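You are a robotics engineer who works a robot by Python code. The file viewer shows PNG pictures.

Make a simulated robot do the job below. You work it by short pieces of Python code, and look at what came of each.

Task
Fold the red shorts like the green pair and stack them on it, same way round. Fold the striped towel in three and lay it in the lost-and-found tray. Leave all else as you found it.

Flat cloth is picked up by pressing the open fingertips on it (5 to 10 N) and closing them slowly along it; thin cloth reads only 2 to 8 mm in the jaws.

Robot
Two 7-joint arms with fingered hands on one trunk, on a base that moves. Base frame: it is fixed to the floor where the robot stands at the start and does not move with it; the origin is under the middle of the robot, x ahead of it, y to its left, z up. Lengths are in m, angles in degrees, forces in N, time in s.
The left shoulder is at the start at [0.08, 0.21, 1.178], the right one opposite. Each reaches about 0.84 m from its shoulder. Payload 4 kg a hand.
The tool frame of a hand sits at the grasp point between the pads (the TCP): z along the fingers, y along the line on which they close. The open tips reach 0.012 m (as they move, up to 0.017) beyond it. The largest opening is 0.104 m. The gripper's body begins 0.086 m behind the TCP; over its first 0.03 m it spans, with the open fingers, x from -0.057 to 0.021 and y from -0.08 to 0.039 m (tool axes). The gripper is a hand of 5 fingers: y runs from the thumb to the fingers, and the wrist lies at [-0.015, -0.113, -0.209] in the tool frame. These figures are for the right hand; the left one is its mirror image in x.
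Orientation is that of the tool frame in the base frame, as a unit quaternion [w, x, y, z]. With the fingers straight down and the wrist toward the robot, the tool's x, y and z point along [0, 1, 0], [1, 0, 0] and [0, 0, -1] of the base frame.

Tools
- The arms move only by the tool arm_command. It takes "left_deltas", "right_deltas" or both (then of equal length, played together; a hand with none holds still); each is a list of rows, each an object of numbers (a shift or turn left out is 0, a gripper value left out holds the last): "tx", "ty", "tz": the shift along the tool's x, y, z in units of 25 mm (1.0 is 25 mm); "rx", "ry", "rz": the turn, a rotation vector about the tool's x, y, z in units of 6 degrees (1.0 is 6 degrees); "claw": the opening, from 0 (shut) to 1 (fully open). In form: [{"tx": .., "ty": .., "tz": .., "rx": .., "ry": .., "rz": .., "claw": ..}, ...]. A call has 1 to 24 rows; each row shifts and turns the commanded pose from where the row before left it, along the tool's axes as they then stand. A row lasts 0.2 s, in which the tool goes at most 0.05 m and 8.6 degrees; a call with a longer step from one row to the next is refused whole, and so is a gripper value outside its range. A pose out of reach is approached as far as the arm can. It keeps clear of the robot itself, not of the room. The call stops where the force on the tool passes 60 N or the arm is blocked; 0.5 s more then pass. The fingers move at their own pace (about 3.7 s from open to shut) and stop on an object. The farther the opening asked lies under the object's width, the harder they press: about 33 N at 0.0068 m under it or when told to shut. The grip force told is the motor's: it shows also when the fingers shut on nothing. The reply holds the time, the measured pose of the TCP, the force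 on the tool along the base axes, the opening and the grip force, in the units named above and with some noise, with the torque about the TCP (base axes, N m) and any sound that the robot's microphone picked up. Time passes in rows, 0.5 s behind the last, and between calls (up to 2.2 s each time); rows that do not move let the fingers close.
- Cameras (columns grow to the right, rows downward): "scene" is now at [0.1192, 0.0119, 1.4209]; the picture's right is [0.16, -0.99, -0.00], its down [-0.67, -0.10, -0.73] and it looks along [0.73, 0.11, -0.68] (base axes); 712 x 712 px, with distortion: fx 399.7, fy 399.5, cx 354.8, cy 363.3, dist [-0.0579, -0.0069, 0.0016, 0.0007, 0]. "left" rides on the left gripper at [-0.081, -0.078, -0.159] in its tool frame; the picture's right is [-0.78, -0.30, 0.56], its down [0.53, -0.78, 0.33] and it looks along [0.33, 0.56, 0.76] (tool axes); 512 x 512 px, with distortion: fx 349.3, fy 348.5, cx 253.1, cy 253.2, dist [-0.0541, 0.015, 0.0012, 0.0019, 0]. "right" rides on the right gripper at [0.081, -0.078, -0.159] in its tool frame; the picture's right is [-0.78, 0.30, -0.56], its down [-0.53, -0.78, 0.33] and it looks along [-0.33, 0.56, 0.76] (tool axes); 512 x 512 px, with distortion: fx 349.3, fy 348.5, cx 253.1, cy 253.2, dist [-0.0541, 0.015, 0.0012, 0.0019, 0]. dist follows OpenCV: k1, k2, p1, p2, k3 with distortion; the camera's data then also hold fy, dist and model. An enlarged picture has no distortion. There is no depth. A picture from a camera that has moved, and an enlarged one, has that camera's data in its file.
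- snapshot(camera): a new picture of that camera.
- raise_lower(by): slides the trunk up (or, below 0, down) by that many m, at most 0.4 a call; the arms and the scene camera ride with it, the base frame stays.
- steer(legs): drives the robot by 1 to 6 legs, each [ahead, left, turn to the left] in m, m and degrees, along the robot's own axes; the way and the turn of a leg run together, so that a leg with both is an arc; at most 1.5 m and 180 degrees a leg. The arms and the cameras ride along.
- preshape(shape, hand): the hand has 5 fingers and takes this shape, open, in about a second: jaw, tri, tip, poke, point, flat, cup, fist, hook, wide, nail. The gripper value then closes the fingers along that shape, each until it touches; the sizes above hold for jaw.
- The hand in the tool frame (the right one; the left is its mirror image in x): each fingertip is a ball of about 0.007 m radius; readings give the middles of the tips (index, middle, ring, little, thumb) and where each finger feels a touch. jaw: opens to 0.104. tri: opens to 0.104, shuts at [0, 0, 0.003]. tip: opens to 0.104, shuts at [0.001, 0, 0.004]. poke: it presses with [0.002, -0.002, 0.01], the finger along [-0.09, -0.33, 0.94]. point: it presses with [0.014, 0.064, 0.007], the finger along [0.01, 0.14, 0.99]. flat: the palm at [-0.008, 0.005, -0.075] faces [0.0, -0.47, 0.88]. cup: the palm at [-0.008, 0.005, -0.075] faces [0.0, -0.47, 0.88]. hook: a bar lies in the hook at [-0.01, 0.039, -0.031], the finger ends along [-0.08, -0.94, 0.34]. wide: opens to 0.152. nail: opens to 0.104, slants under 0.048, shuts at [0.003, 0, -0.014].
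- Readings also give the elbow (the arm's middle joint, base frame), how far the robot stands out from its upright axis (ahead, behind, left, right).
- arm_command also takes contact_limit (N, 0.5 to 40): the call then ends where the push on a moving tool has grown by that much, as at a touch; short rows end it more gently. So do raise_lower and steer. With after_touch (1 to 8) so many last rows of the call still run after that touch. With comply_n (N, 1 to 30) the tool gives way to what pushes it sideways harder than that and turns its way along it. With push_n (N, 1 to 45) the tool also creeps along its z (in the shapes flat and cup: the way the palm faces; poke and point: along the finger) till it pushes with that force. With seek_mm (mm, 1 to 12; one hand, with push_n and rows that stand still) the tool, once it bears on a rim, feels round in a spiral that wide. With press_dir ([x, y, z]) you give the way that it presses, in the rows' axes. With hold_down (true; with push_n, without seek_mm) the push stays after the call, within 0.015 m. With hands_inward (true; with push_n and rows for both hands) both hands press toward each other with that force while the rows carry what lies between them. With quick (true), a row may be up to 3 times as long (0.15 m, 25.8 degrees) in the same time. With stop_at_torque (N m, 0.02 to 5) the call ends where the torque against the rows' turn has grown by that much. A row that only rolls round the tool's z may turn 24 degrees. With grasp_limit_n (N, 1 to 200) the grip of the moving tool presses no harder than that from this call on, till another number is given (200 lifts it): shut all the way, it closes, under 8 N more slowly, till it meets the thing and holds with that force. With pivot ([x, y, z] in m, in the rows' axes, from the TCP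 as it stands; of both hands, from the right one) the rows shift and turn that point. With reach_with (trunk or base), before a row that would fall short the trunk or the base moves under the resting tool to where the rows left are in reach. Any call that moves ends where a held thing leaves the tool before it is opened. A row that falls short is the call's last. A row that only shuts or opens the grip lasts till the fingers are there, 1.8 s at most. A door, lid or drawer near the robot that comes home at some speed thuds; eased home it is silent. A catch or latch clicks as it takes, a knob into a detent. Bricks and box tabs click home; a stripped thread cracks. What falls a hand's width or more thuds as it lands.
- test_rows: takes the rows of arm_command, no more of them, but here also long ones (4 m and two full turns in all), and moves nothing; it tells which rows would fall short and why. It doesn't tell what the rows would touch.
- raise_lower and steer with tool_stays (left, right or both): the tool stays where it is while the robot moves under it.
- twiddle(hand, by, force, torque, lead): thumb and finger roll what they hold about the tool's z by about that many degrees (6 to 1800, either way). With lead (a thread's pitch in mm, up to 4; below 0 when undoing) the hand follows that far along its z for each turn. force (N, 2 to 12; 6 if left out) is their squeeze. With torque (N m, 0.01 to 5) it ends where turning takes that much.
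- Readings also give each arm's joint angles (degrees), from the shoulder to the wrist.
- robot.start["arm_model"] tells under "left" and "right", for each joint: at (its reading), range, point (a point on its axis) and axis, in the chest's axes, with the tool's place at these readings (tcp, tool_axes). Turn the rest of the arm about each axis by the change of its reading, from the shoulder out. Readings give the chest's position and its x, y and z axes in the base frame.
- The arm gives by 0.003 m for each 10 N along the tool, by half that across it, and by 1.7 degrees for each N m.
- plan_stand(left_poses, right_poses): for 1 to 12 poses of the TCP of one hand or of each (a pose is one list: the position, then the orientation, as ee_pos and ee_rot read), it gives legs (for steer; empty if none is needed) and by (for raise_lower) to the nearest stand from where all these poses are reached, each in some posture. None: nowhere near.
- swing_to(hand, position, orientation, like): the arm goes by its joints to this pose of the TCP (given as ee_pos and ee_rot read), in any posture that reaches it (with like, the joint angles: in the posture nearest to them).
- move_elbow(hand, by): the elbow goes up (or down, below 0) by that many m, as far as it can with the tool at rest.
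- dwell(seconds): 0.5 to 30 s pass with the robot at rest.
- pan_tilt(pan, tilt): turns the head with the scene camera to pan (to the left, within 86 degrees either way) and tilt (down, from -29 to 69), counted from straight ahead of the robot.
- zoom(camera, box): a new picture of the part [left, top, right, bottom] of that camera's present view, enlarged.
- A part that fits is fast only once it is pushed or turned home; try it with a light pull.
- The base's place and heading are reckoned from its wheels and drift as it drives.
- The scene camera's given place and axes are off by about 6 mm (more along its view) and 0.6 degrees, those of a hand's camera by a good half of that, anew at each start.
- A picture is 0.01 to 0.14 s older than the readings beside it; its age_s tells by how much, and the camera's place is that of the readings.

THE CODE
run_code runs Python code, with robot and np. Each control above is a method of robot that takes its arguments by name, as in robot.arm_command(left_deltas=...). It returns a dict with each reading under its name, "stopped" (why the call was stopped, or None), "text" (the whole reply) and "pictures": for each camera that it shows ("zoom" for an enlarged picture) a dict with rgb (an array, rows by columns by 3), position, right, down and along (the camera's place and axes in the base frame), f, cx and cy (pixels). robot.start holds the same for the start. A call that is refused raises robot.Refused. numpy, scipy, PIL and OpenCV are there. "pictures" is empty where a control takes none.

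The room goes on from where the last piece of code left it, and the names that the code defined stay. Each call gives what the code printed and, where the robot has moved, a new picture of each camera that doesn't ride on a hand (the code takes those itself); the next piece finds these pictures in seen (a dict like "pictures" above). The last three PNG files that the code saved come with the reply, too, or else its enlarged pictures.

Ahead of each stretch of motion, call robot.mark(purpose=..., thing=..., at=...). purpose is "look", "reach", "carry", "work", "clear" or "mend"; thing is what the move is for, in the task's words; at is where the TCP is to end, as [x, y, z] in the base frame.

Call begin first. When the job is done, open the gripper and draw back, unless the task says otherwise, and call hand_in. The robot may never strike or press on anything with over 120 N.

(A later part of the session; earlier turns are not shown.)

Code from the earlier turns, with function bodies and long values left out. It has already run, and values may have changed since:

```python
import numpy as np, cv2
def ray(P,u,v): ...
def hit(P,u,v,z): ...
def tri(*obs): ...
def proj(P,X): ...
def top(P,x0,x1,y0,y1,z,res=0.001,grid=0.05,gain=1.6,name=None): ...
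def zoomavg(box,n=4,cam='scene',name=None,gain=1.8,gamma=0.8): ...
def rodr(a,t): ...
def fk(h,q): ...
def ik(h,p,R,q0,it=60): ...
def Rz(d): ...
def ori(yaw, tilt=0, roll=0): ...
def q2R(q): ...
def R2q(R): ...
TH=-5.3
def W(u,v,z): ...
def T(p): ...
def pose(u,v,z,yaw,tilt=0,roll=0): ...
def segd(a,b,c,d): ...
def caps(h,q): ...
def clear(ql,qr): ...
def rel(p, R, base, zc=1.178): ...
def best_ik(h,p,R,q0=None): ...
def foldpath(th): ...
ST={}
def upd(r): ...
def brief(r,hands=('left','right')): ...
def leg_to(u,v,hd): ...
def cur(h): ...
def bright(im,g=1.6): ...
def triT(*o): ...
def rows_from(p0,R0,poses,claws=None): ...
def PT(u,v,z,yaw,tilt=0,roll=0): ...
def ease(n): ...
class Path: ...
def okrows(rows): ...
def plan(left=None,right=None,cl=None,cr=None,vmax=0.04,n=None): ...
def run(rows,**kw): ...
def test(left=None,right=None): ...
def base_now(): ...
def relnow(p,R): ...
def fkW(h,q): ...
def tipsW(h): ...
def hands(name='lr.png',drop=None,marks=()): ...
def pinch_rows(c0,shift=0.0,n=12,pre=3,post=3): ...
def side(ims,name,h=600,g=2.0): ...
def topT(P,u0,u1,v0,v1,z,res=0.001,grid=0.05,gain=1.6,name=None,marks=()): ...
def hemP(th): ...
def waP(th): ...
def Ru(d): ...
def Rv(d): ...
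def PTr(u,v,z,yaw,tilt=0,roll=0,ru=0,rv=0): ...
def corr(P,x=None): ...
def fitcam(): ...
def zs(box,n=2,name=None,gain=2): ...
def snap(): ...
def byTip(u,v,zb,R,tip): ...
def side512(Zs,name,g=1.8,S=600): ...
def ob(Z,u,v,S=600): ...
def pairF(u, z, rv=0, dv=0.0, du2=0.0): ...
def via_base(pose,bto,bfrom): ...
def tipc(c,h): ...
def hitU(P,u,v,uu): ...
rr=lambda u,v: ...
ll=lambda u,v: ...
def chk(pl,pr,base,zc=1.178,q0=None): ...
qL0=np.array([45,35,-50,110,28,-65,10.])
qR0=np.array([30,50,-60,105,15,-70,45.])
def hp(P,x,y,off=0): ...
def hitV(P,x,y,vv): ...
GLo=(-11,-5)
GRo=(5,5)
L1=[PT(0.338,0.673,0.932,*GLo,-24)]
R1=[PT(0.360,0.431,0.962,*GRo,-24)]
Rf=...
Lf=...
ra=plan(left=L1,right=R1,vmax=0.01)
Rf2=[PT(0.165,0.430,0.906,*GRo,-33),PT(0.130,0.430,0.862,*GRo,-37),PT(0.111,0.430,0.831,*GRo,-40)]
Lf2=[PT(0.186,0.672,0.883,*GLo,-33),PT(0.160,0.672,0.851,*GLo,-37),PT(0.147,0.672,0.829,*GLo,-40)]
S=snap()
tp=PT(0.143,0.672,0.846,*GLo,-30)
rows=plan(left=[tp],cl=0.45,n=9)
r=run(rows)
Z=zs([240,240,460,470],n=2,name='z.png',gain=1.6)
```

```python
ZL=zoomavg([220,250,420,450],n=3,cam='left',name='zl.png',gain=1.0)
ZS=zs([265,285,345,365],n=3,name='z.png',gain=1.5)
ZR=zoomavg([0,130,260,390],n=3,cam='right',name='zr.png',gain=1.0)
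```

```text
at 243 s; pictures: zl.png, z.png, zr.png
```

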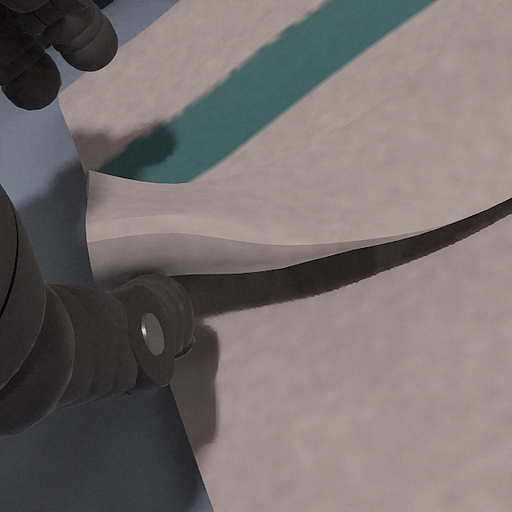

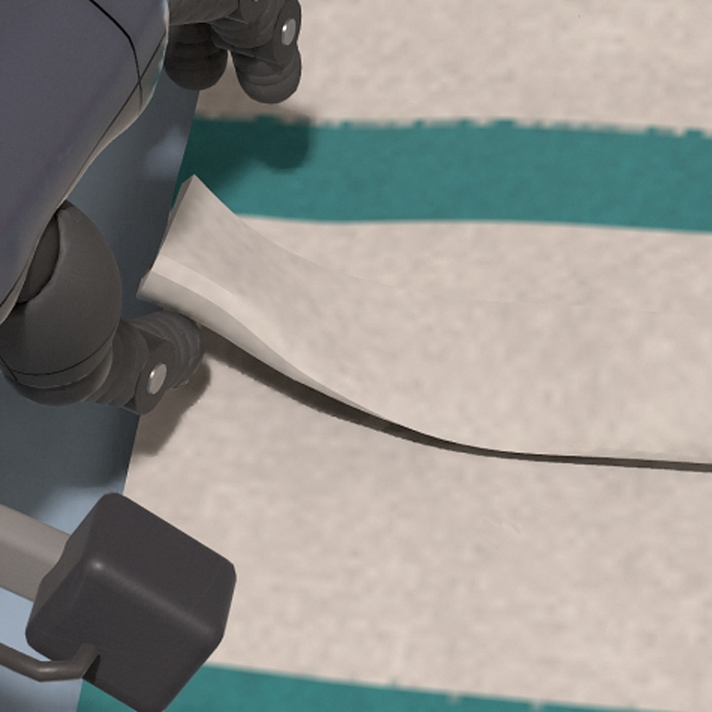

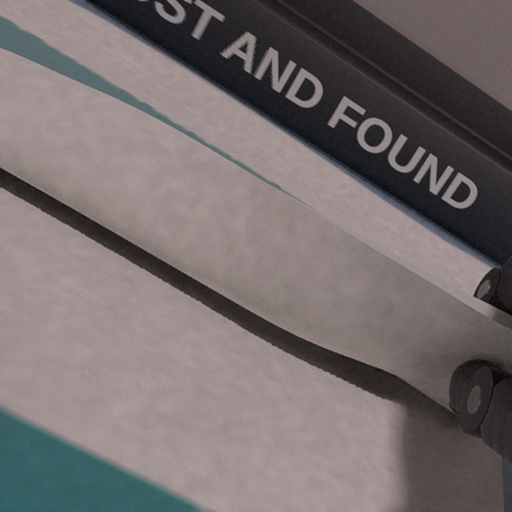

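```python
print(triT((ZL,90,171),(ZS,193,176)))
print(triT((ZL,87,236),(ZS,143,280)))
print(triT((ZL,87,222),(ZS,155,262)))
print(np.round([T(t) for t in tipsW('left')],4))
print(np.round([T(t) for t in tipsW('right')],4))
# free edge of the cuff in the middle: scene + right cam
def curve_tri(Pa,ptsa,Pb,ptsb):
    from scipy.interpolate import interp1d
    pb=np.array(ptsb,float);t=np.linspace(0,len(pb)-1,400);pb=interp1d(np.arange(len(pb)),pb,axis=0)(t)
    out=[]
    for p in ptsa:
        best=min(((tri((Pa,*p),(Pb,*q))) for q in pb),key=lambda x:sum(x[1]))
        out.append((T(best[0]).round(4).tolist(),best[1]))
    return out
for x in curve_tri(Z,[(340,250),(400,262),(450,277),(500,284)],ZR,[(0,47),(100,90),(200,140),(290,193),(400,256),(490,305)]):print(x)
```

```text
([0.1586, 0.6773, 0.8371], [0.0, 0.0])
([0.1171, 0.6772, 0.852], [0.0008, 0.0008])
([0.1237, 0.6767, 0.85], [0.0003, 0.0003])
[[0.1689 0.6613 0.8585]
 [0.1732 0.6774 0.8566]
 [0.1759 0.6937 0.8585]
 [0.1756 0.7107 0.8695]
 [0.1177 0.6771 0.8276]]
[[0.1207 0.4373 0.8327]
 [0.1199 0.4213 0.8307]
 [0.1165 0.404  0.8304]
 [0.1119 0.3876 0.8383]
 [0.1092 0.4307 0.8254]]
([0.1352, 0.5622, 0.8315], [0.0, 0.0])
([0.1236, 0.5243, 0.8389], [0.0, 0.0])
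([0.1106, 0.4935, 0.8446], [0.0, 0.0])
([0.1057, 0.4639, 0.8477], [0.0, 0.0])
at 243 s; pictures: none, as the robot has not moved
```

```python
def tipPose(h,u,v,zb,yaw,tilt,roll,c):
    R=ori(yaw+TH,tilt,roll);return byTip(u,v,zb,R,tipc(c,h))
c=0.9
w1=tipPose('left',0.186,0.655,0.852,-8,-3,-15,c)
w2=tipPose('left',0.190,0.634,0.817,-5,-2,10,c)
w3=tipPose('left',0.075,0.634,0.816,-5,-2,10,c)
for w in (w1,w2,w3):
    th=w[0]+w[1]@np.array([0,-0.0075-0.052*c,0.002]);print(T(w[0]).round(3),'thumb',T(th).round(3))
test([w1,w2,w3])
q=(np.array(ST['left_joint angles']),np.array(ST['right_joint angles']))
for a in (w1,w2,w3):q=chk(a,cur('right'),base_now(),1.198,q)
```

```text
[0.134 0.669 0.848] thumb [0.083 0.676 0.832]
[0.138 0.645 0.837] thumb [0.084 0.649 0.844]
[0.023 0.645 0.836] thumb [-0.031  0.649  0.843]
every row is in reach
left fingertips at the last pose, as now bent (base frame): [[0.712, 0.479, 0.827], [0.714, 0.496, 0.826], [0.718, 0.512, 0.828], [0.725, 0.527, 0.84], [0.652, 0.496, 0.839]]
 L [43.0, 21.0, -53.0, 94.0, 16.0, -55.0, 5.0] 0.0  R [40.0, -3.0, -57.0, 91.0, -34.0, -15.0, 36.0] 0.0 clear [0.116 0.006]
 L [25.0, 42.0, -50.0, 77.0, 25.0, -79.0, 20.0] 0.0  R [40.0, -3.0, -57.0, 91.0, -34.0, -15.0, 36.0] 0.0 clear [0.135 0.006]
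 L [41.0, 23.0, -58.0, 104.0, 14.0, -89.0, 19.0] 0.0001  R [39.0, -3.0, -57.0, 91.0, -34.0, -15.0, 37.0] 0.0 clear [0.089 0.006]
at 243 s; pictures: scene
```

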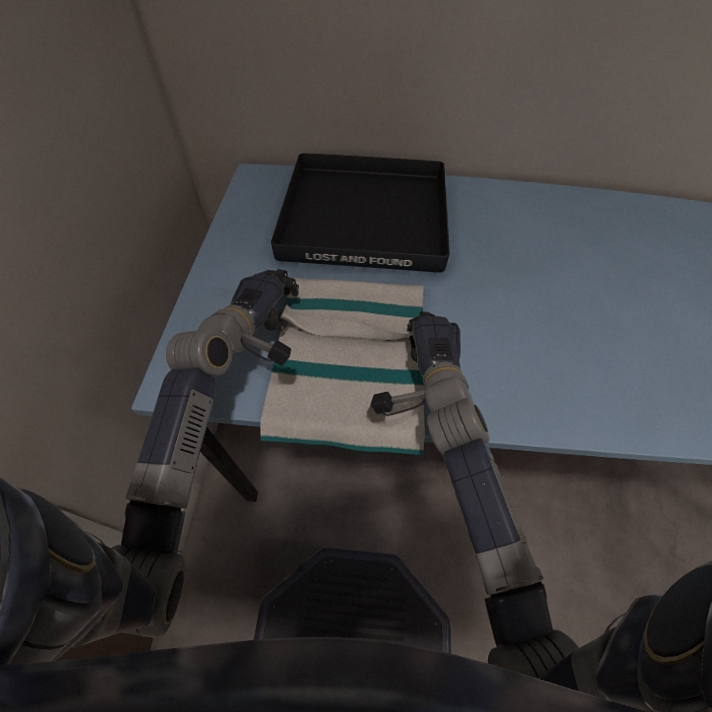

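```python
robot.mark(purpose="mend",thing="striped towel",at=list(map(float,w3[0])))
r=run(plan(left=[w1,w2],cl=c,n=14));brief(r,('left',))
print(np.round([T(t) for t in tipsW('left')],4))
L3,R3=hands()
```

```text
t 246.5 stopped: None base [0.2116, 0.3832, -5.4] chest z 1.1971
  left T [0.1376, 0.6452, 0.8358] F [0.5, -3.3, -2.3] w 0.0934 g 0.0 q [25.5, 42.4, -49.3, 77.1, 24.6, -79.4, 20.3] elb [-0.19, 0.8, 0.97]
  > left joints allow a turn about the tool's z of: [90.0, -110.0]
[[0.1894 0.6344 0.8225]
 [0.1906 0.6516 0.8222]
 [0.1937 0.6688 0.8256]
 [0.1944 0.6833 0.8406]
 [0.0824 0.6495 0.8422]]
at 247 s; pictures: scene, lr.png
```

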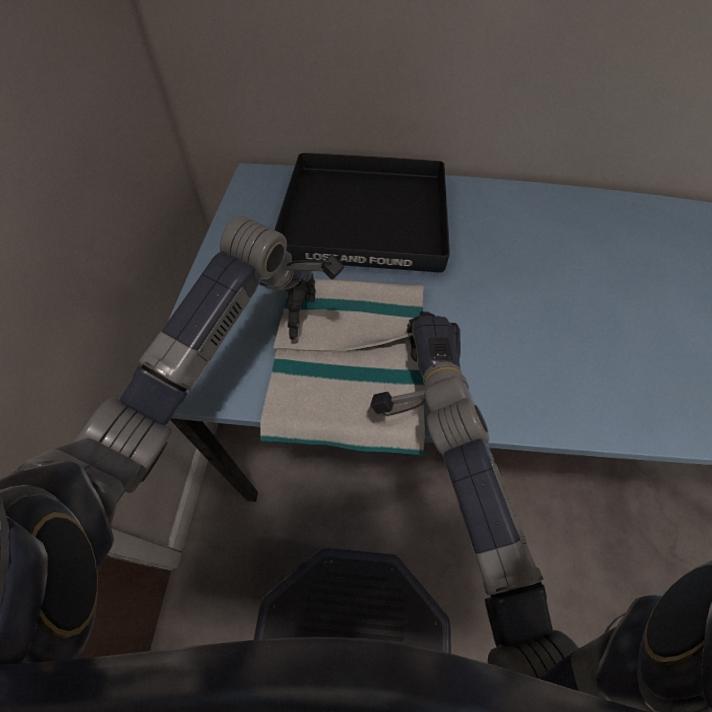

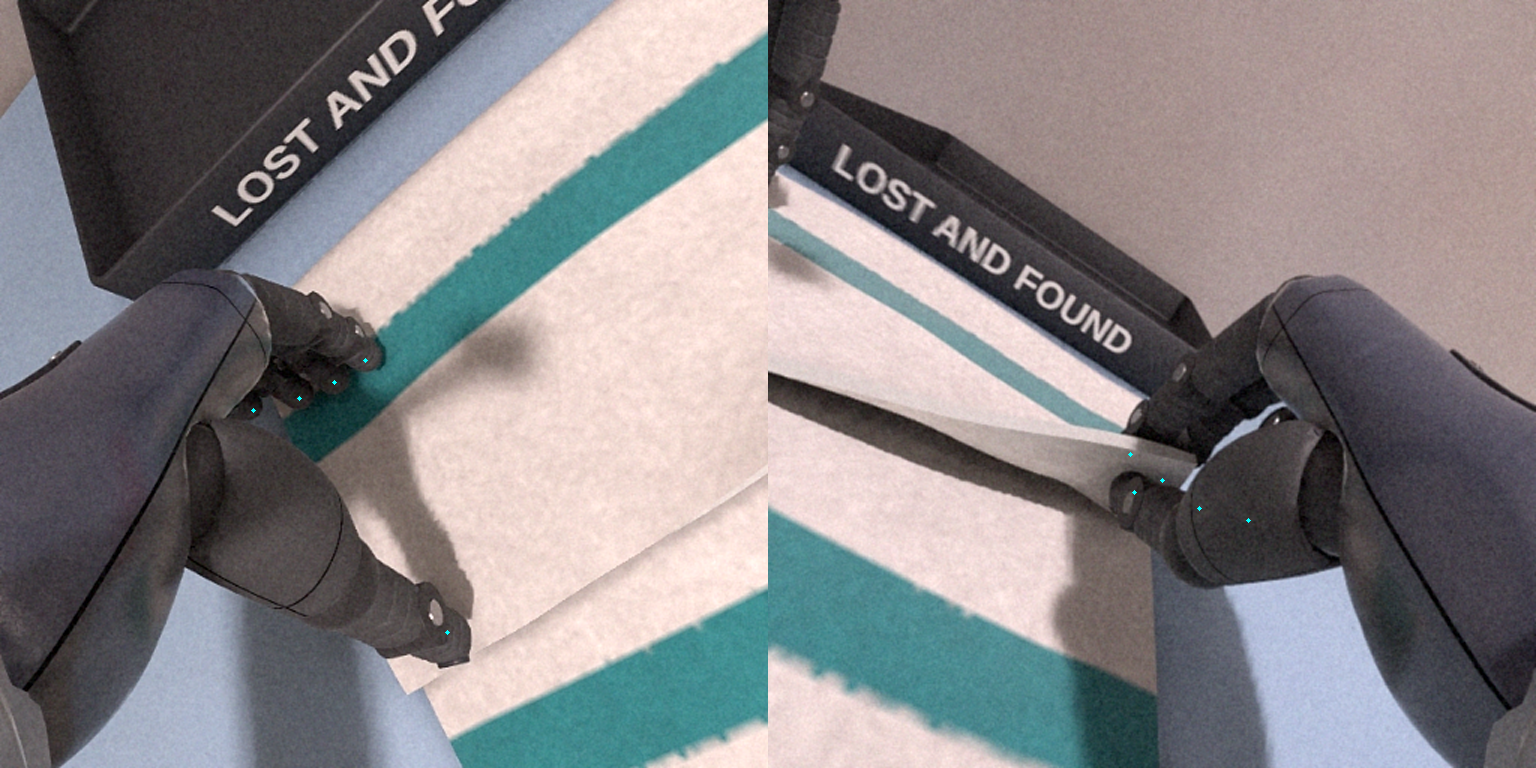

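```python
Z=zs([240,240,460,470],n=2,name='z.png',gain=1.6)
topT(Z,-0.15,0.30,0.36,0.76,0.808,res=0.0005,name='t.png',gain=1.3);
print(T(hit(L3,407/1.5,694/1.5,0.81)))
ZE=zs([250,405,440,470],n=2,name='ze.png',gain=1.6)
```

```text
[0.0701855  0.69087448 0.81      ]
at 247 s; pictures: z.png, t.png, ze.png
```

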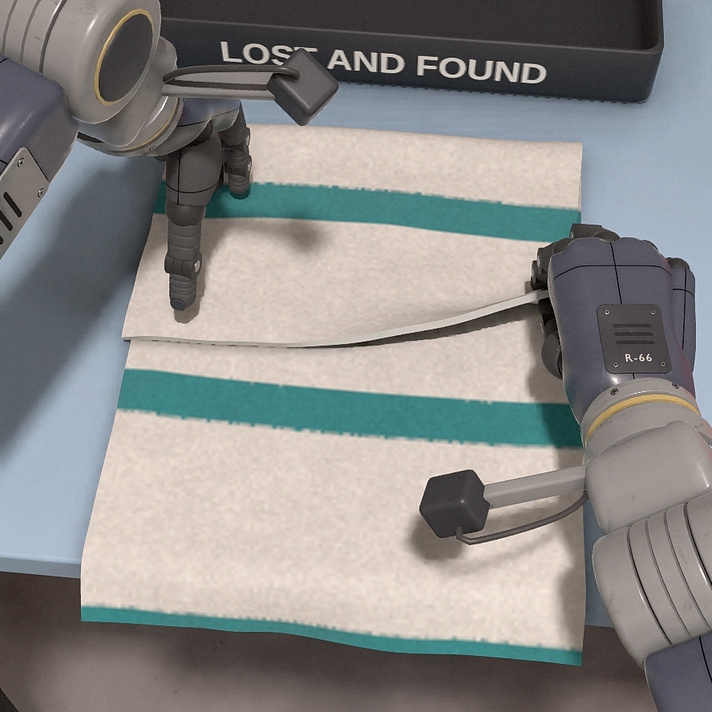

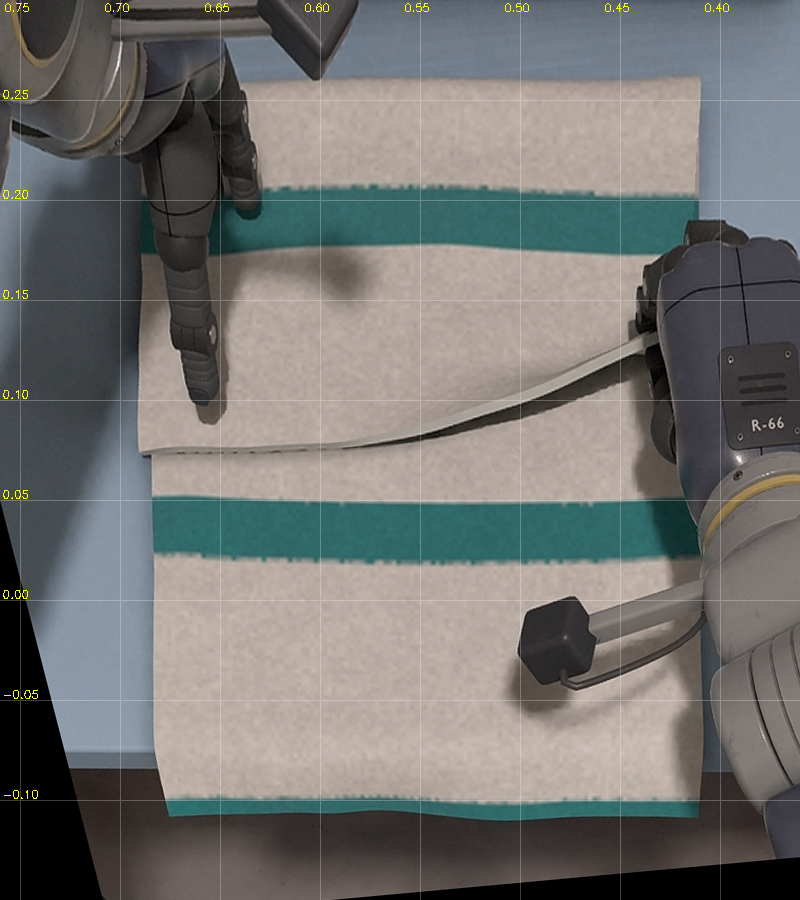

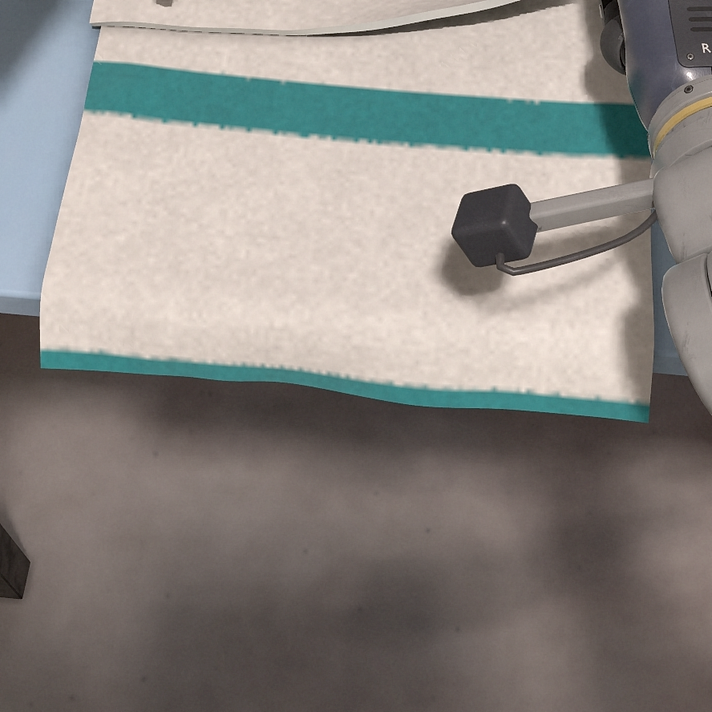

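```python
def thumbc(c):return np.array([0,-0.0075-0.052*c,0.0025])
def thPose(u,v,z,yaw,tilt,roll,c):
    R=ori(yaw+TH,tilt,roll);return W(u,v,z)-R@thumbc(c),R
c=0.62
for zc in (1.198,1.12):
  for bu in (-0.60,-0.64):
    print(zc,bu)
    q=(np.array([55.5,11.8,-56.2,92.4,33.1,-34.0,-19.9]),np.array(ST['right_joint angles']))
    for (u,z) in [(-0.125,0.768),(-0.085,0.806)]:
        q=chk(thPose(u,0.661,z,-11,-5,-45,c),thPose(u,0.431,z,9,5,-45,c),(bu,0.53,0),zc,q)
    q=chk(PT(0.0,0.661,0.915,-11,-5,-20),PT(0.0,0.431,0.915,9,5,-20),(bu,0.53,0),zc,q)
print('end')
for bu in(-0.40,-0.45):
    q=chk(PT(0.2,0.661,0.835,-11,-5,25),PT(0.2,0.431,0.835,9,5,25),(bu,0.53,0),1.198,(qL0,qR0))
```

```text
1.198 -0.6
 L [53.0, -20.0, -37.0, 91.0, 88.0, -29.0, -102.0] 0.0001  R [-7.0, -13.0, -4.0, 90.0, -19.0, 5.0, 22.0] 0.0001 clear [ 0.099 -0.079]
 L [51.0, -10.0, -45.0, 93.0, 72.0, -21.0, -78.0] 0.0  R [-38.0, -7.0, 24.0, 92.0, -10.0, -4.0, 16.0] 0.0002 clear [ 0.099 -0.034]
 L [39.0, 34.0, -57.0, 95.0, 20.0, -55.0, 17.0] 0.0  R [-44.0, 31.0, 49.0, 95.0, -1.0, -61.0, -20.0] 0.0 clear [0.093 0.009]
1.198 -0.64
 L [55.0, -10.0, -47.0, 85.0, 90.0, -21.0, -98.0] 0.0002  R [-9.0, -6.0, -1.0, 85.0, -37.0, 4.0, 40.0] 0.0003 clear [ 0.099 -0.035]
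 L [50.0, 2.0, -53.0, 86.0, 69.0, -13.0, -65.0] 0.0003  R [-0.0, 1.0, -9.0, 86.0, 36.0, -6.0, -33.0] 0.0002 clear [0.099 0.02 ]
 L [25.0, 35.0, -39.0, 85.0, 20.0, -55.0, 8.0] 0.0  R [-5.0, 29.0, -2.0, 85.0, 7.0, -58.0, -0.0] 0.0001 clear [0.093 0.092]
1.12 -0.6
 L [54.0, -21.0, -41.0, 106.0, 61.0, -31.0, -73.0] 0.0  R [-3.0, -14.0, -7.0, 106.0, 13.0, -10.0, -11.0] 0.0001 clear [ 0.099 -0.084]
 L [61.0, -9.0, -57.0, 106.0, 41.0, -28.0, -45.0] 0.0  R [1.0, -4.0, -11.0, 106.0, 9.0, -20.0, -6.0] 0.0 clear [ 0.099 -0.031]
 L [38.0, 47.0, -57.0, 99.0, 27.0, -66.0, 24.0] 0.0  R [1.0, 33.0, -12.0, 99.0, 8.0, -74.0, 6.0] 0.0 clear [0.094 0.117]
1.12 -0.64
 L [56.0, -10.0, -50.0, 100.0, 54.0, -24.0, -60.0] 0.0001  R [12.0, -6.0, -21.0, 99.0, 20.0, -13.0, -19.0] 0.0001 clear [ 0.099 -0.036]
 L [55.0, 6.0, -62.0, 99.0, 27.0, -21.0, -18.0] 0.0001  R [17.0, 4.0, -27.0, 98.0, 8.0, -20.0, -3.0] 0.0 clear [0.1  0.03]
 L [29.0, 47.0, -47.0, 90.0, 27.0, -64.0, 17.0] 0.0001  R [10.0, 41.0, -25.0, 89.0, 13.0, -69.0, 12.0] 0.0 clear [0.094 0.162]
end
 L [14.0, 59.0, -50.0, 48.0, 43.0, -82.0, 13.0] 0.0001  R [13.0, 63.0, -60.0, 47.0, 50.0, -78.0, 20.0] 0.0001 clear [0.049 0.234]
 L [4.0, 69.0, -47.0, 23.0, 47.0, -74.0, 4.0] 0.0001  R [2.0, 71.0, -56.0, 22.0, 55.0, -71.0, 10.0] 0.0002 clear [0.049 0.236]
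at 247 s; pictures: none, as the robot has not moved
```

```python
c=0.62
qLa=np.array([55.5,11.8,-56.2,92.4,33.1,-34.0,-19.9]);qRa=np.array([50,10,-56.2,92.4,30,-34.0,-15])
for (yw,tl,ro) in [(10,12,-48),(5,20,-48),(12,18,-48)]:
 for zc in (1.198,):
  for bu in (-0.60,-0.64):
    print(yw,tl,ro,zc,bu)
    q=(qLa,qRa)
    for (u,z) in [(-0.125,0.768),(-0.085,0.806)]:
        q=chk(thPose(u,0.661,z,-yw,-tl,ro,c),thPose(u,0.431,z,yw,tl,ro,c),(bu,0.546,0),zc,q)
  q=chk(PT(0.2,0.661,0.835,-yw/2,-tl,25),PT(0.2,0.431,0.835,yw/2,tl,25),(-0.42,0.546,0),1.198,(qL0,qR0))
```

```text
10 12 -48 1.198 -0.6
 L [59.0, -20.0, -40.0, 87.0, 93.0, -38.0, -105.0] 0.0002  R [55.0, -18.0, -38.0, 87.0, 95.0, -36.0, -105.0] 0.0001 clear [ 0.126 -0.086]
 L [58.0, -10.0, -49.0, 89.0, 86.0, -27.0, -89.0] 0.0  R [52.0, -9.0, -45.0, 89.0, 88.0, -27.0, -89.0] 0.0 clear [ 0.142 -0.037]
10 12 -48 1.198 -0.64
 L [62.0, -10.0, -52.0, 81.0, 99.0, -29.0, -104.0] 0.0001  R [58.0, -9.0, -49.0, 81.0, 101.0, -28.0, -104.0] 0.0001 clear [ 0.142 -0.037]
 L [58.0, 3.0, -62.0, 83.0, 97.0, -16.0, -88.0] 0.0001  R [54.0, 3.0, -57.0, 82.0, 97.0, -17.0, -88.0] 0.0001 clear [0.142 0.03 ]
 L [11.0, 61.0, -45.0, 41.0, 45.0, -78.0, 18.0] 0.0002  R [14.0, 63.0, -56.0, 42.0, 54.0, -75.0, 20.0] 0.0002 clear [0.088 0.231]
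5 20 -48 1.198 -0.6
 L [63.0, -19.0, -41.0, 85.0, 93.0, -42.0, -101.0] 0.0002  R [58.0, -17.0, -39.0, 85.0, 96.0, -40.0, -101.0] 0.0001 clear [ 0.126 -0.085]
 L [61.0, -9.0, -51.0, 88.0, 90.0, -31.0, -88.0] 0.0  R [56.0, -8.0, -46.0, 88.0, 92.0, -30.0, -88.0] 0.0 clear [ 0.147 -0.036]
5 20 -48 1.198 -0.64
 L [66.0, -9.0, -54.0, 80.0, 102.0, -33.0, -101.0] 0.0001  R [61.0, -8.0, -51.0, 79.0, 103.0, -32.0, -101.0] 0.0001 clear [ 0.147 -0.033]
 L [61.0, 5.0, -64.0, 81.0, 105.0, -19.0, -90.0] 0.0001  R [57.0, 4.0, -59.0, 81.0, 104.0, -20.0, -89.0] 0.0001 clear [0.147 0.035]
 L [14.0, 58.0, -43.0, 43.0, 49.0, -76.0, 20.0] 0.0002  R [17.0, 61.0, -53.0, 43.0, 57.0, -73.0, 22.0] 0.0002 clear [0.136 0.229]
12 18 -48 1.198 -0.6
 L [67.0, -16.0, -44.0, 84.0, 89.0, -48.0, -98.0] 0.0002  R [61.0, -15.0, -41.0, 84.0, 92.0, -46.0, -98.0] 0.0 clear [ 0.141 -0.073]
 L [64.0, -6.0, -54.0, 86.0, 89.0, -36.0, -85.0] 0.0  R [59.0, -5.0, -49.0, 86.0, 90.0, -36.0, -86.0] 0.0 clear [ 0.141 -0.018]
12 18 -48 1.198 -0.64
 L [68.0, -5.0, -57.0, 78.0, 99.0, -37.0, -98.0] 0.0001  R [64.0, -4.0, -54.0, 78.0, 100.0, -37.0, -98.0] 0.0002 clear [ 0.141 -0.013]
 L [61.0, 9.0, -65.0, 79.0, 105.0, -23.0, -88.0] 0.0001  R [58.0, 8.0, -60.0, 79.0, 104.0, -25.0, -87.0] 0.0001 clear [0.141 0.055]
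 L [13.0, 60.0, -44.0, 41.0, 49.0, -77.0, 16.0] 0.0003  R [16.0, 62.0, -54.0, 41.0, 58.0, -74.0, 18.0] 0.0 clear [0.124 0.232]
at 247 s; pictures: none, as the robot has not moved
```

```python
tl=PT(0.108,0.645,0.868,-11,-10,-35);tr=PT(0.108,0.431,0.845,6,7,-38)
robot.mark(purpose="clear",thing="striped towel",at=list(map(float,W(-0.115,0.48,0.845))))
rows=plan(left=[tl],right=[tr],cl=0.62,cr=0.55,n=11)
r=run(rows);brief(r)
if not r['stopped']:
    r=upd(robot.steer(legs=[leg_to(-0.66,0.53,0)]));brief(r);print(base_now())
Z=zs([250,190,450,390],n=2,name='z.png',gain=1.6)
topT(Z,-0.15,0.30,0.36,0.76,0.808,res=0.0005,name='t.png',gain=1.3);
L3,R3=hands()
```

```text
t 249.0 stopped: None base [0.2116, 0.3832, -5.4] chest z 1.1973
  left T [0.1085, 0.6449, 0.8691] F [-1.4, -3.0, -1.8] w 0.0656 g 0.0 q [59.9, 0.1, -53.5, 100.3, 43.0, -37.5, -36.2] elb [-0.38, 0.7, 0.9]
  right T [0.1081, 0.4306, 0.8451] F [1.0, 1.6, -0.4] w 0.0572 g 0.0 q [35.4, -3.0, -51.2, 95.6, -14.2, -18.6, 17.8] elb [-0.39, 0.29, 0.9]
  > left joints allow a turn about the tool's z of: [300.0, -20.0]
  > right joints allow a turn about the tool's z of: [0.0, 0.0]
t 251.3 stopped: None base [-0.0055, 0.4373, -4.9] chest z 1.1973
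  left T [-0.1089, 0.6833, 0.8683] F [-1.8, -2.1, -1.4] w 0.0656 g 0.0 q [59.8, 0.2, -53.5, 100.2, 42.9, -37.5, -35.9] elb [-0.6, 0.74, 0.9]
  right T [-0.1085, 0.4687, 0.845] F [0.8, 1.5, -0.6] w 0.0572 g 0.0 q [35.4, -3.0, -51.2, 95.6, -14.1, -18.6, 17.7] elb [-0.61, 0.32, 0.9]
(np.float64(-0.6581100901625913), np.float64(0.5282684916083732), 0.39999999999999947)
at 251 s; pictures: scene, z.png, t.png, lr.png
```

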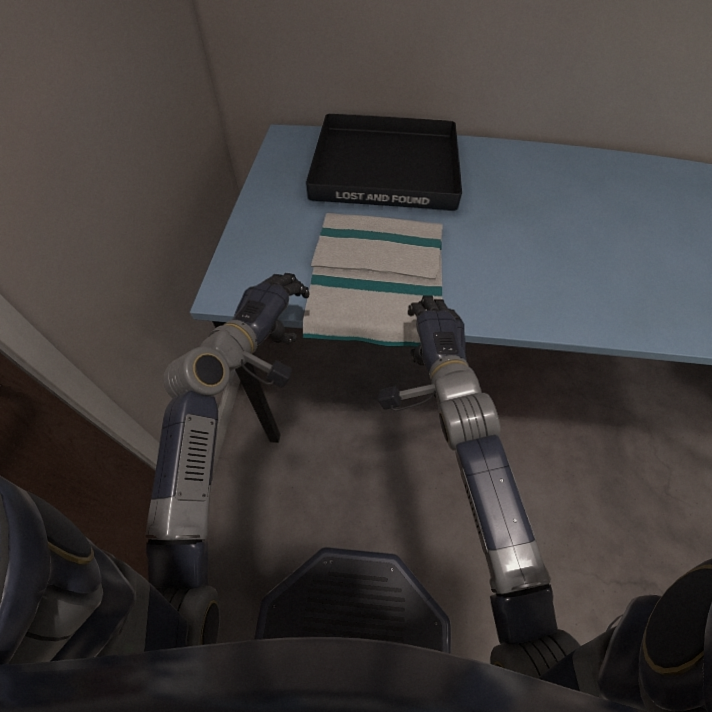

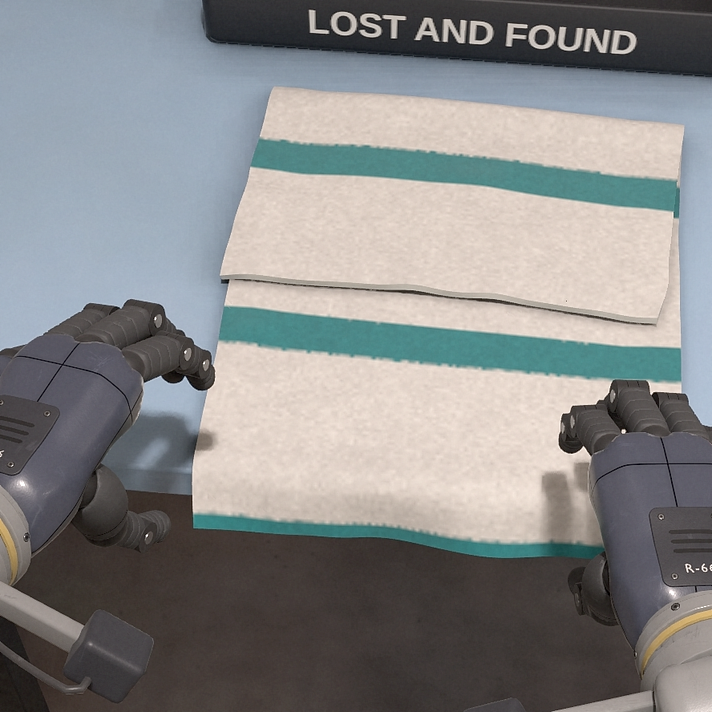

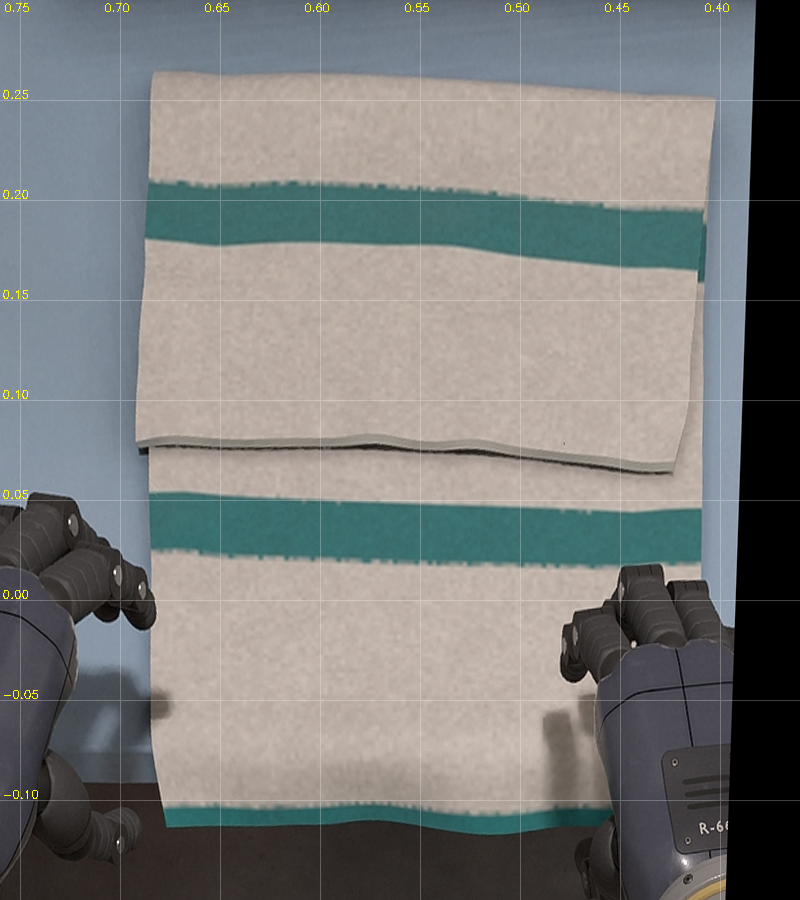

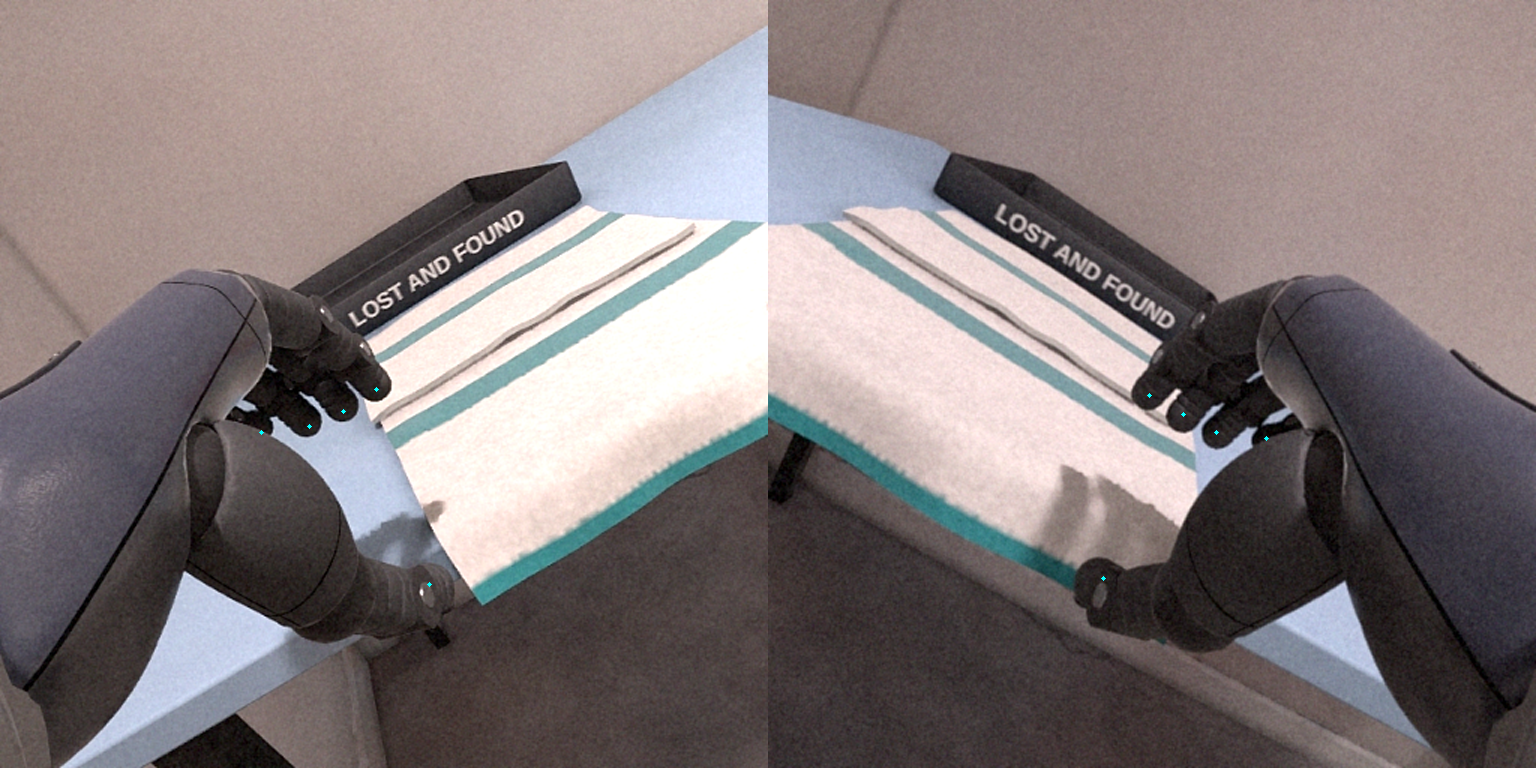

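```python
print('teal L corner',triT((Z,193,527),hp(L3,482,604)))
for x in curve_tri(L3,[hp(L3,x,y)[1:] for x,y in[(560,561),(650,505),(740,447)]],Z,[(193,527),(300,533),(400,540),(450,550),(500,557),(600,555)]):print(x)
for x in curve_tri(R3,[hp(R3,x,y,768)[1:] for x,y in[(1070,590),(1000,555),(930,516),(850,465)]],Z,[(193,527),(300,533),(400,540),(450,550),(500,557),(600,555)]):print(x)
print('edge L',T(hit(*hp(L3,20,731),0.80)),T(hit(*hp(L3,250,622),0.80)),'R',T(hit(*hp(R3,1400,692,768),0.80)),T(hit(*hp(R3,1290,627,768),0.80)))
print('edge scene',T(hit(Z,150,475,0.80)))
print('low edge',hitU(*hp(L3,100,722),-0.075),hitU(*hp(R3,1400,722,768),-0.075))
print('side L',T(hit(*hp(L3,425,510),0.803)),'side R',T(hit(*hp(R3,1196,490,768),0.803)))
print(np.round([T(t) for t in tipsW('left')],4));print(np.round([T(t) for t in tipsW('right')],4))
ZL=zoomavg([0,330,400,512],n=2,cam='left',name='zl.png',gain=1.3)
ZR=zoomavg([150,300,512,512],n=2,cam='right',name='zr.png',gain=1.3)
```

```text
teal L corner ([-0.0888, 0.684, 0.7734], [0.0007, 0.0007])
([-0.0737, 0.6402, 0.7547], [0.0001, 0.0001])
([-0.0688, 0.5847, 0.7492], [0.0001, 0.0001])
([-0.0833, 0.538, 0.7641], [0.0, 0.0])
([-0.0757, 0.4558, 0.7589], [0.0001, 0.0001])
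([-0.0838, 0.4937, 0.7638], [0.0002, 0.0002])
([-0.0834, 0.5292, 0.7634], [0.0001, 0.0001])
([-0.0767, 0.5716, 0.7604], [0.0001, 0.0001])
edge L [-0.0142939   0.97240398  0.8       ] [-0.04242908  0.79799632  0.8       ] R [-0.07693678  0.28643982  0.8       ] [-0.07426271  0.35588506  0.8       ]
edge scene [-0.07361837  0.70892287  0.8       ]
low edge [-0.075       0.8701197   0.81851835] [-0.075       0.26989404  0.78299875]
side L [-0.04378642  0.6848077   0.803     ] side R [6.88318873e-04 4.09175395e-01 8.03000000e-01]
[[-0.0775  0.6699  0.888 ]
 [-0.0722  0.687   0.8857]
 [-0.0688  0.7029  0.8871]
 [-0.0696  0.7207  0.8964]
 [-0.1392  0.6883  0.843 ]]
[[-0.0789  0.4787  0.8641]
 [-0.076   0.4621  0.8637]
 [-0.076   0.4458  0.8647]
 [-0.0778  0.428   0.8746]
 [-0.1356  0.4657  0.8197]]
at 251 s; pictures: zl.png, zr.png
```

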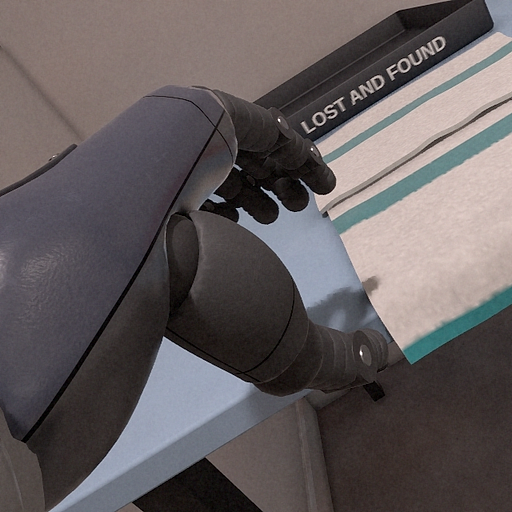

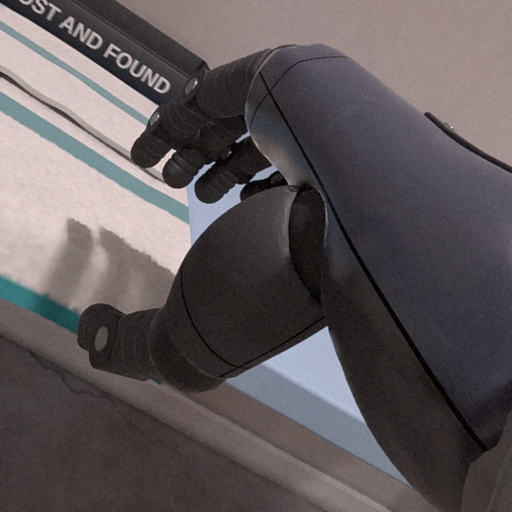

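```python
EL=(-10,-12,-48);ER=(10,12,-48);vL,vR=0.661,0.432
def both(u,z,c):return thPose(u,vL,z,*EL,c),thPose(u,vR,z,*ER,c)
app=[both(-0.125,0.785,0.8),both(-0.105,0.753,0.8),both(-0.068,0.753,0.8)]
test([a for a,b in app],[b for a,b in app])
```

```text
every row is in reach
left fingertips at the last pose, as now bent (base frame): [[0.649, 0.493, 0.819], [0.656, 0.509, 0.817], [0.661, 0.525, 0.818], [0.661, 0.543, 0.825], [0.6, 0.513, 0.76]]
right fingertips at the last pose, as now bent (base frame): [[0.629, 0.298, 0.816], [0.633, 0.282, 0.814], [0.634, 0.265, 0.814], [0.631, 0.247, 0.821], [0.582, 0.288, 0.762]]
at 251 s; pictures: scene
```

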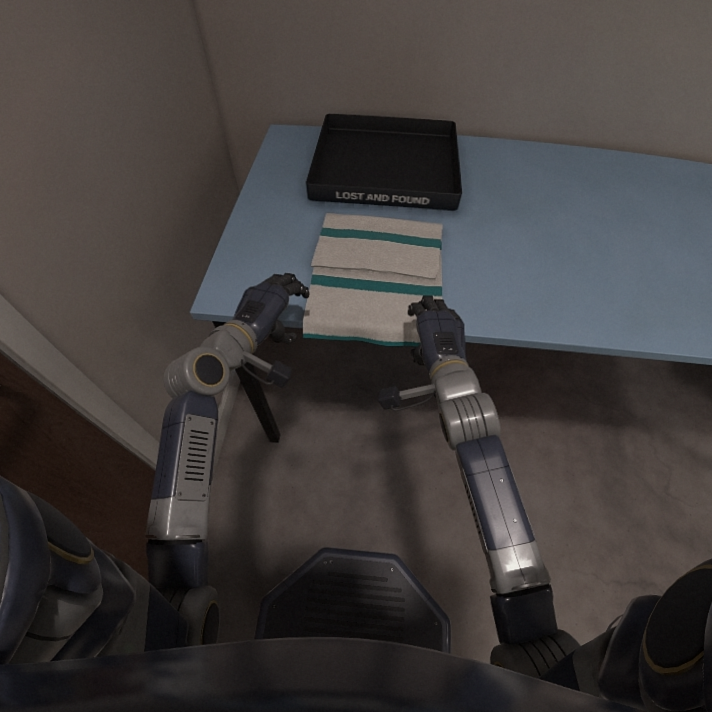

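```python
ZT=zs([255,285,325,355],n=3,name='z.png',gain=3)
ZL=zoomavg([110,240,340,470],n=3,cam='left',name='zl.png',gain=2.2)
ZRl=zoomavg([0,100,200,300],n=2,cam='right',name='zr.png',gain=2.0)
```

```text
at 251 s; pictures: z.png, zl.png, zr.png
```

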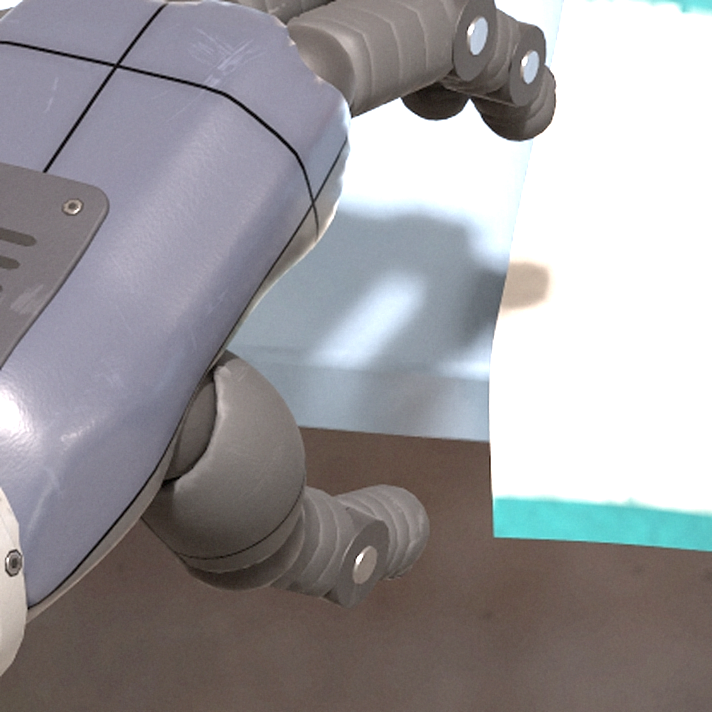

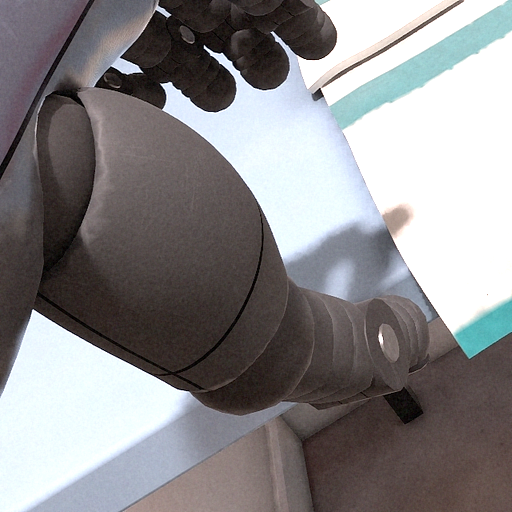

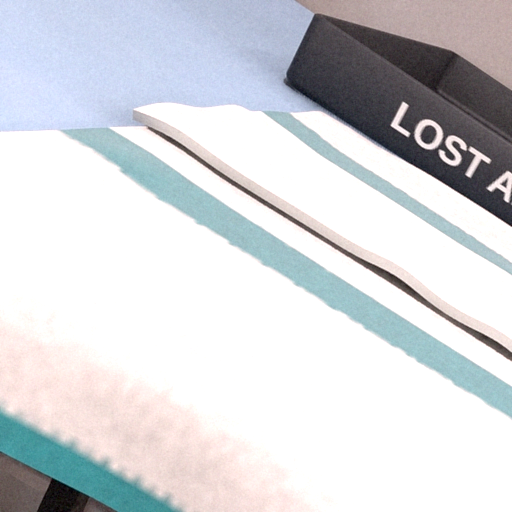

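```python
p,R=cur('left')
for nm,a,b in [('IP hub',(364,565),(388,343)),('seam cross',(188,557),(163,374)),('MP ball',(240,545),(240,345)),('egg',(222,455),(150,220)),('tip',(395,525),(395,335))]:
    X,e=tri((ZT,*a),(ZL,*b));print(nm,(R.T@(X-p)).round(4),T(X).round(4),e)
print(ST['left_fingertips'][4])
print('teal corner',triT((ZT,494,537),(ZL,470,358)),'teal start',triT((ZT,492,497),(ZL,457,337)))
print('edge top',T(hit(ZT,400,372,0.80)),'bottom',hitU(ZT,400,435,-0.0735))
print('edge top L',T(hit(ZL,0,497,0.80)),T(hit(ZL,200,408,0.80)),'bottom',hitU(ZL,200,462,-0.0735))
```

```text
IP hub [-0.0057 -0.0459 -0.0118] [-0.1535  0.6883  0.8523] [0.0001, 0.0001]
seam cross [-0.0078 -0.0499 -0.0772] [-0.1915  0.705   0.9031] [0.0023, 0.0023]
MP ball [-0.0063 -0.0462 -0.0584] [-0.1783  0.7006  0.8898] [0.0015, 0.0015]
egg [-0.0131 -0.0318 -0.0813] [-0.1806  0.6983  0.9175] [0.0012, 0.0012]
tip [ 0.0059 -0.0388  0.0171] [-0.1294  0.6902  0.8314] [0.0006, 0.0006]
[-0.0003, -0.0397, 0.0032]
teal corner ([-0.089, 0.6839, 0.7724], [0.0006, 0.0006]) teal start ([-0.0822, 0.6846, 0.7763], [0.0011, 0.0011])
edge top [-0.07019797  0.70329471  0.8       ] bottom [-0.0735      0.7047647   0.78379662]
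edge top L [-0.0585895   0.85083792  0.8       ] [-0.07482974  0.7675939   0.8       ] bottom [-0.0735      0.7809828   0.78001588]
at 251 s; pictures: none, as the robot has not moved
```

```python
EL=(-10,-10,-66);ER=(10,10,-66)
app=[both(-0.128,0.785,0.64),both(-0.108,0.753,0.64),both(-0.066,0.753,0.64),both(-0.084,0.80,0.64),both(-0.084,0.815,0.3)]
test([a for a,b in app],[b for a,b in app])
for zc in (1.198,1.10,1.02):
    print(zc)
    q=(np.array(ST['left_joint angles']),np.array(ST['right_joint angles']))
    for a,b in app[1:4]:q=chk(a,b,base_now(),zc,q)
```

```text
every row is in reach
left fingertips at the last pose, as now bent (base frame): [[0.601, 0.504, 0.872], [0.608, 0.519, 0.871], [0.612, 0.535, 0.872], [0.609, 0.554, 0.878], [0.572, 0.518, 0.8]]
right fingertips at the last pose, as now bent (base frame): [[0.581, 0.297, 0.869], [0.585, 0.28, 0.868], [0.585, 0.264, 0.868], [0.579, 0.246, 0.874], [0.552, 0.288, 0.802]]
1.198
 L [-19.0, 3.0, 23.0, 58.0, 149.0, -47.0, -150.0] 0.0001  R [12.0, 3.0, -18.0, 58.0, -16.0, 44.0, 20.0] 0.0002 clear [0.137 0.015]
 L [-27.0, 14.0, 42.0, 49.0, 134.0, -51.0, -145.0] 0.0003  R [9.0, 11.0, -19.0, 50.0, -11.0, 44.0, 18.0] 0.0 clear [0.138 0.014]
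 L [-54.0, 9.0, 66.0, 66.0, 130.0, -43.0, -136.0] 0.0003  R [14.0, 4.0, -20.0, 67.0, -19.0, 35.0, 25.0] 0.0 clear [ 0.138 -0.01 ]
1.1
 L [73.0, -6.0, -65.0, 82.0, 126.0, -35.0, -126.0] 0.0003  R [-4.0, -2.0, -1.0, 83.0, -30.0, 27.0, 34.0] 0.0001 clear [ 0.137 -0.017]
 L [-11.0, 6.0, 14.0, 75.0, 135.0, -31.0, -132.0] 0.0  R [-4.0, 5.0, -0.0, 75.0, -31.0, 27.0, 36.0] 0.0 clear [0.137 0.021]
 L [-11.0, 2.0, 13.0, 87.0, 124.0, -25.0, -118.0] 0.0003  R [-2.0, 2.0, -2.0, 88.0, -43.0, 19.0, 49.0] 0.0 clear [0.137 0.017]
1.02
 L [57.0, -3.0, -53.0, 97.0, 108.0, -24.0, -103.0] 0.0001  R [-73.0, -5.0, 64.0, 97.0, -40.0, 11.0, 50.0] 0.0002 clear [0.137 0.001]
 L [41.0, 9.0, -44.0, 89.0, 125.0, -16.0, -112.0] 0.0003  R [-63.0, 14.0, 71.0, 90.0, -83.0, 27.0, 78.0] 0.0003 clear [ 0.138 -0.031]
 L [52.0, 9.0, -56.0, 100.0, 93.0, -13.0, -78.0] 0.0002  R [-63.0, 10.0, 65.0, 100.0, -99.0, 22.0, 100.0] 0.0001 clear [ 0.137 -0.019]
at 251 s; pictures: scene
```

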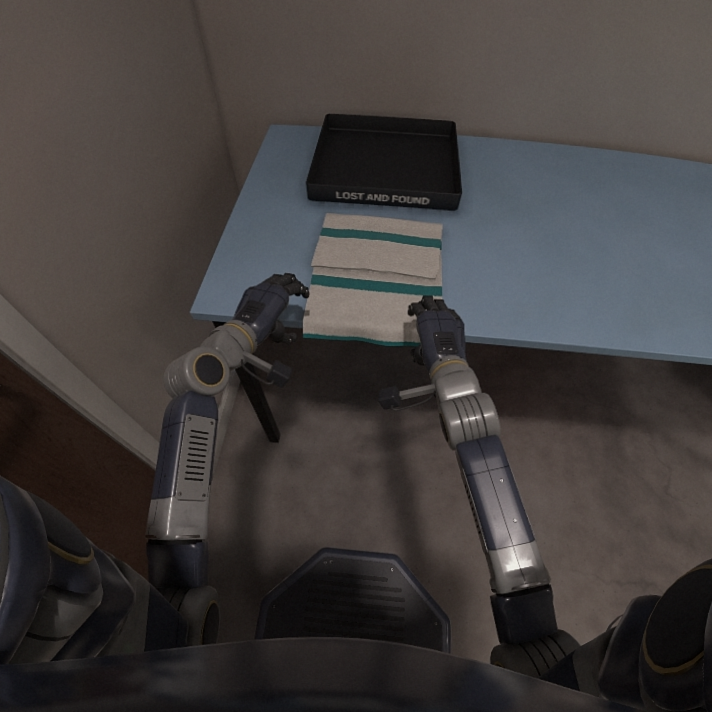

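```python
def FP(u,z,ro,du=0,yw=8,tl=11):return PT(u-du,vL,z,-yw,-tl,ro),PT(u-du,vR,z,yw,tl,ro)
seq=app+[FP(-0.068,0.842,-64),FP(-0.04,0.885,-50),FP(0.0,0.918,-35),FP(0.066,0.935,-15),FP(0.13,0.915,5,0.24),FP(0.2,0.84,25,0.24)]
test([a for a,b in seq],[b for a,b in seq])
```

```text
every row is in reach
left fingertips at the last pose, as now bent (base frame): [[0.654, 0.498, 0.821], [0.656, 0.515, 0.818], [0.661, 0.53, 0.819], [0.67, 0.546, 0.826], [0.585, 0.52, 0.855]]
right fingertips at the last pose, as now bent (base frame): [[0.632, 0.293, 0.822], [0.631, 0.276, 0.819], [0.632, 0.26, 0.82], [0.639, 0.242, 0.827], [0.566, 0.284, 0.853]]
at 251 s; pictures: scene
```

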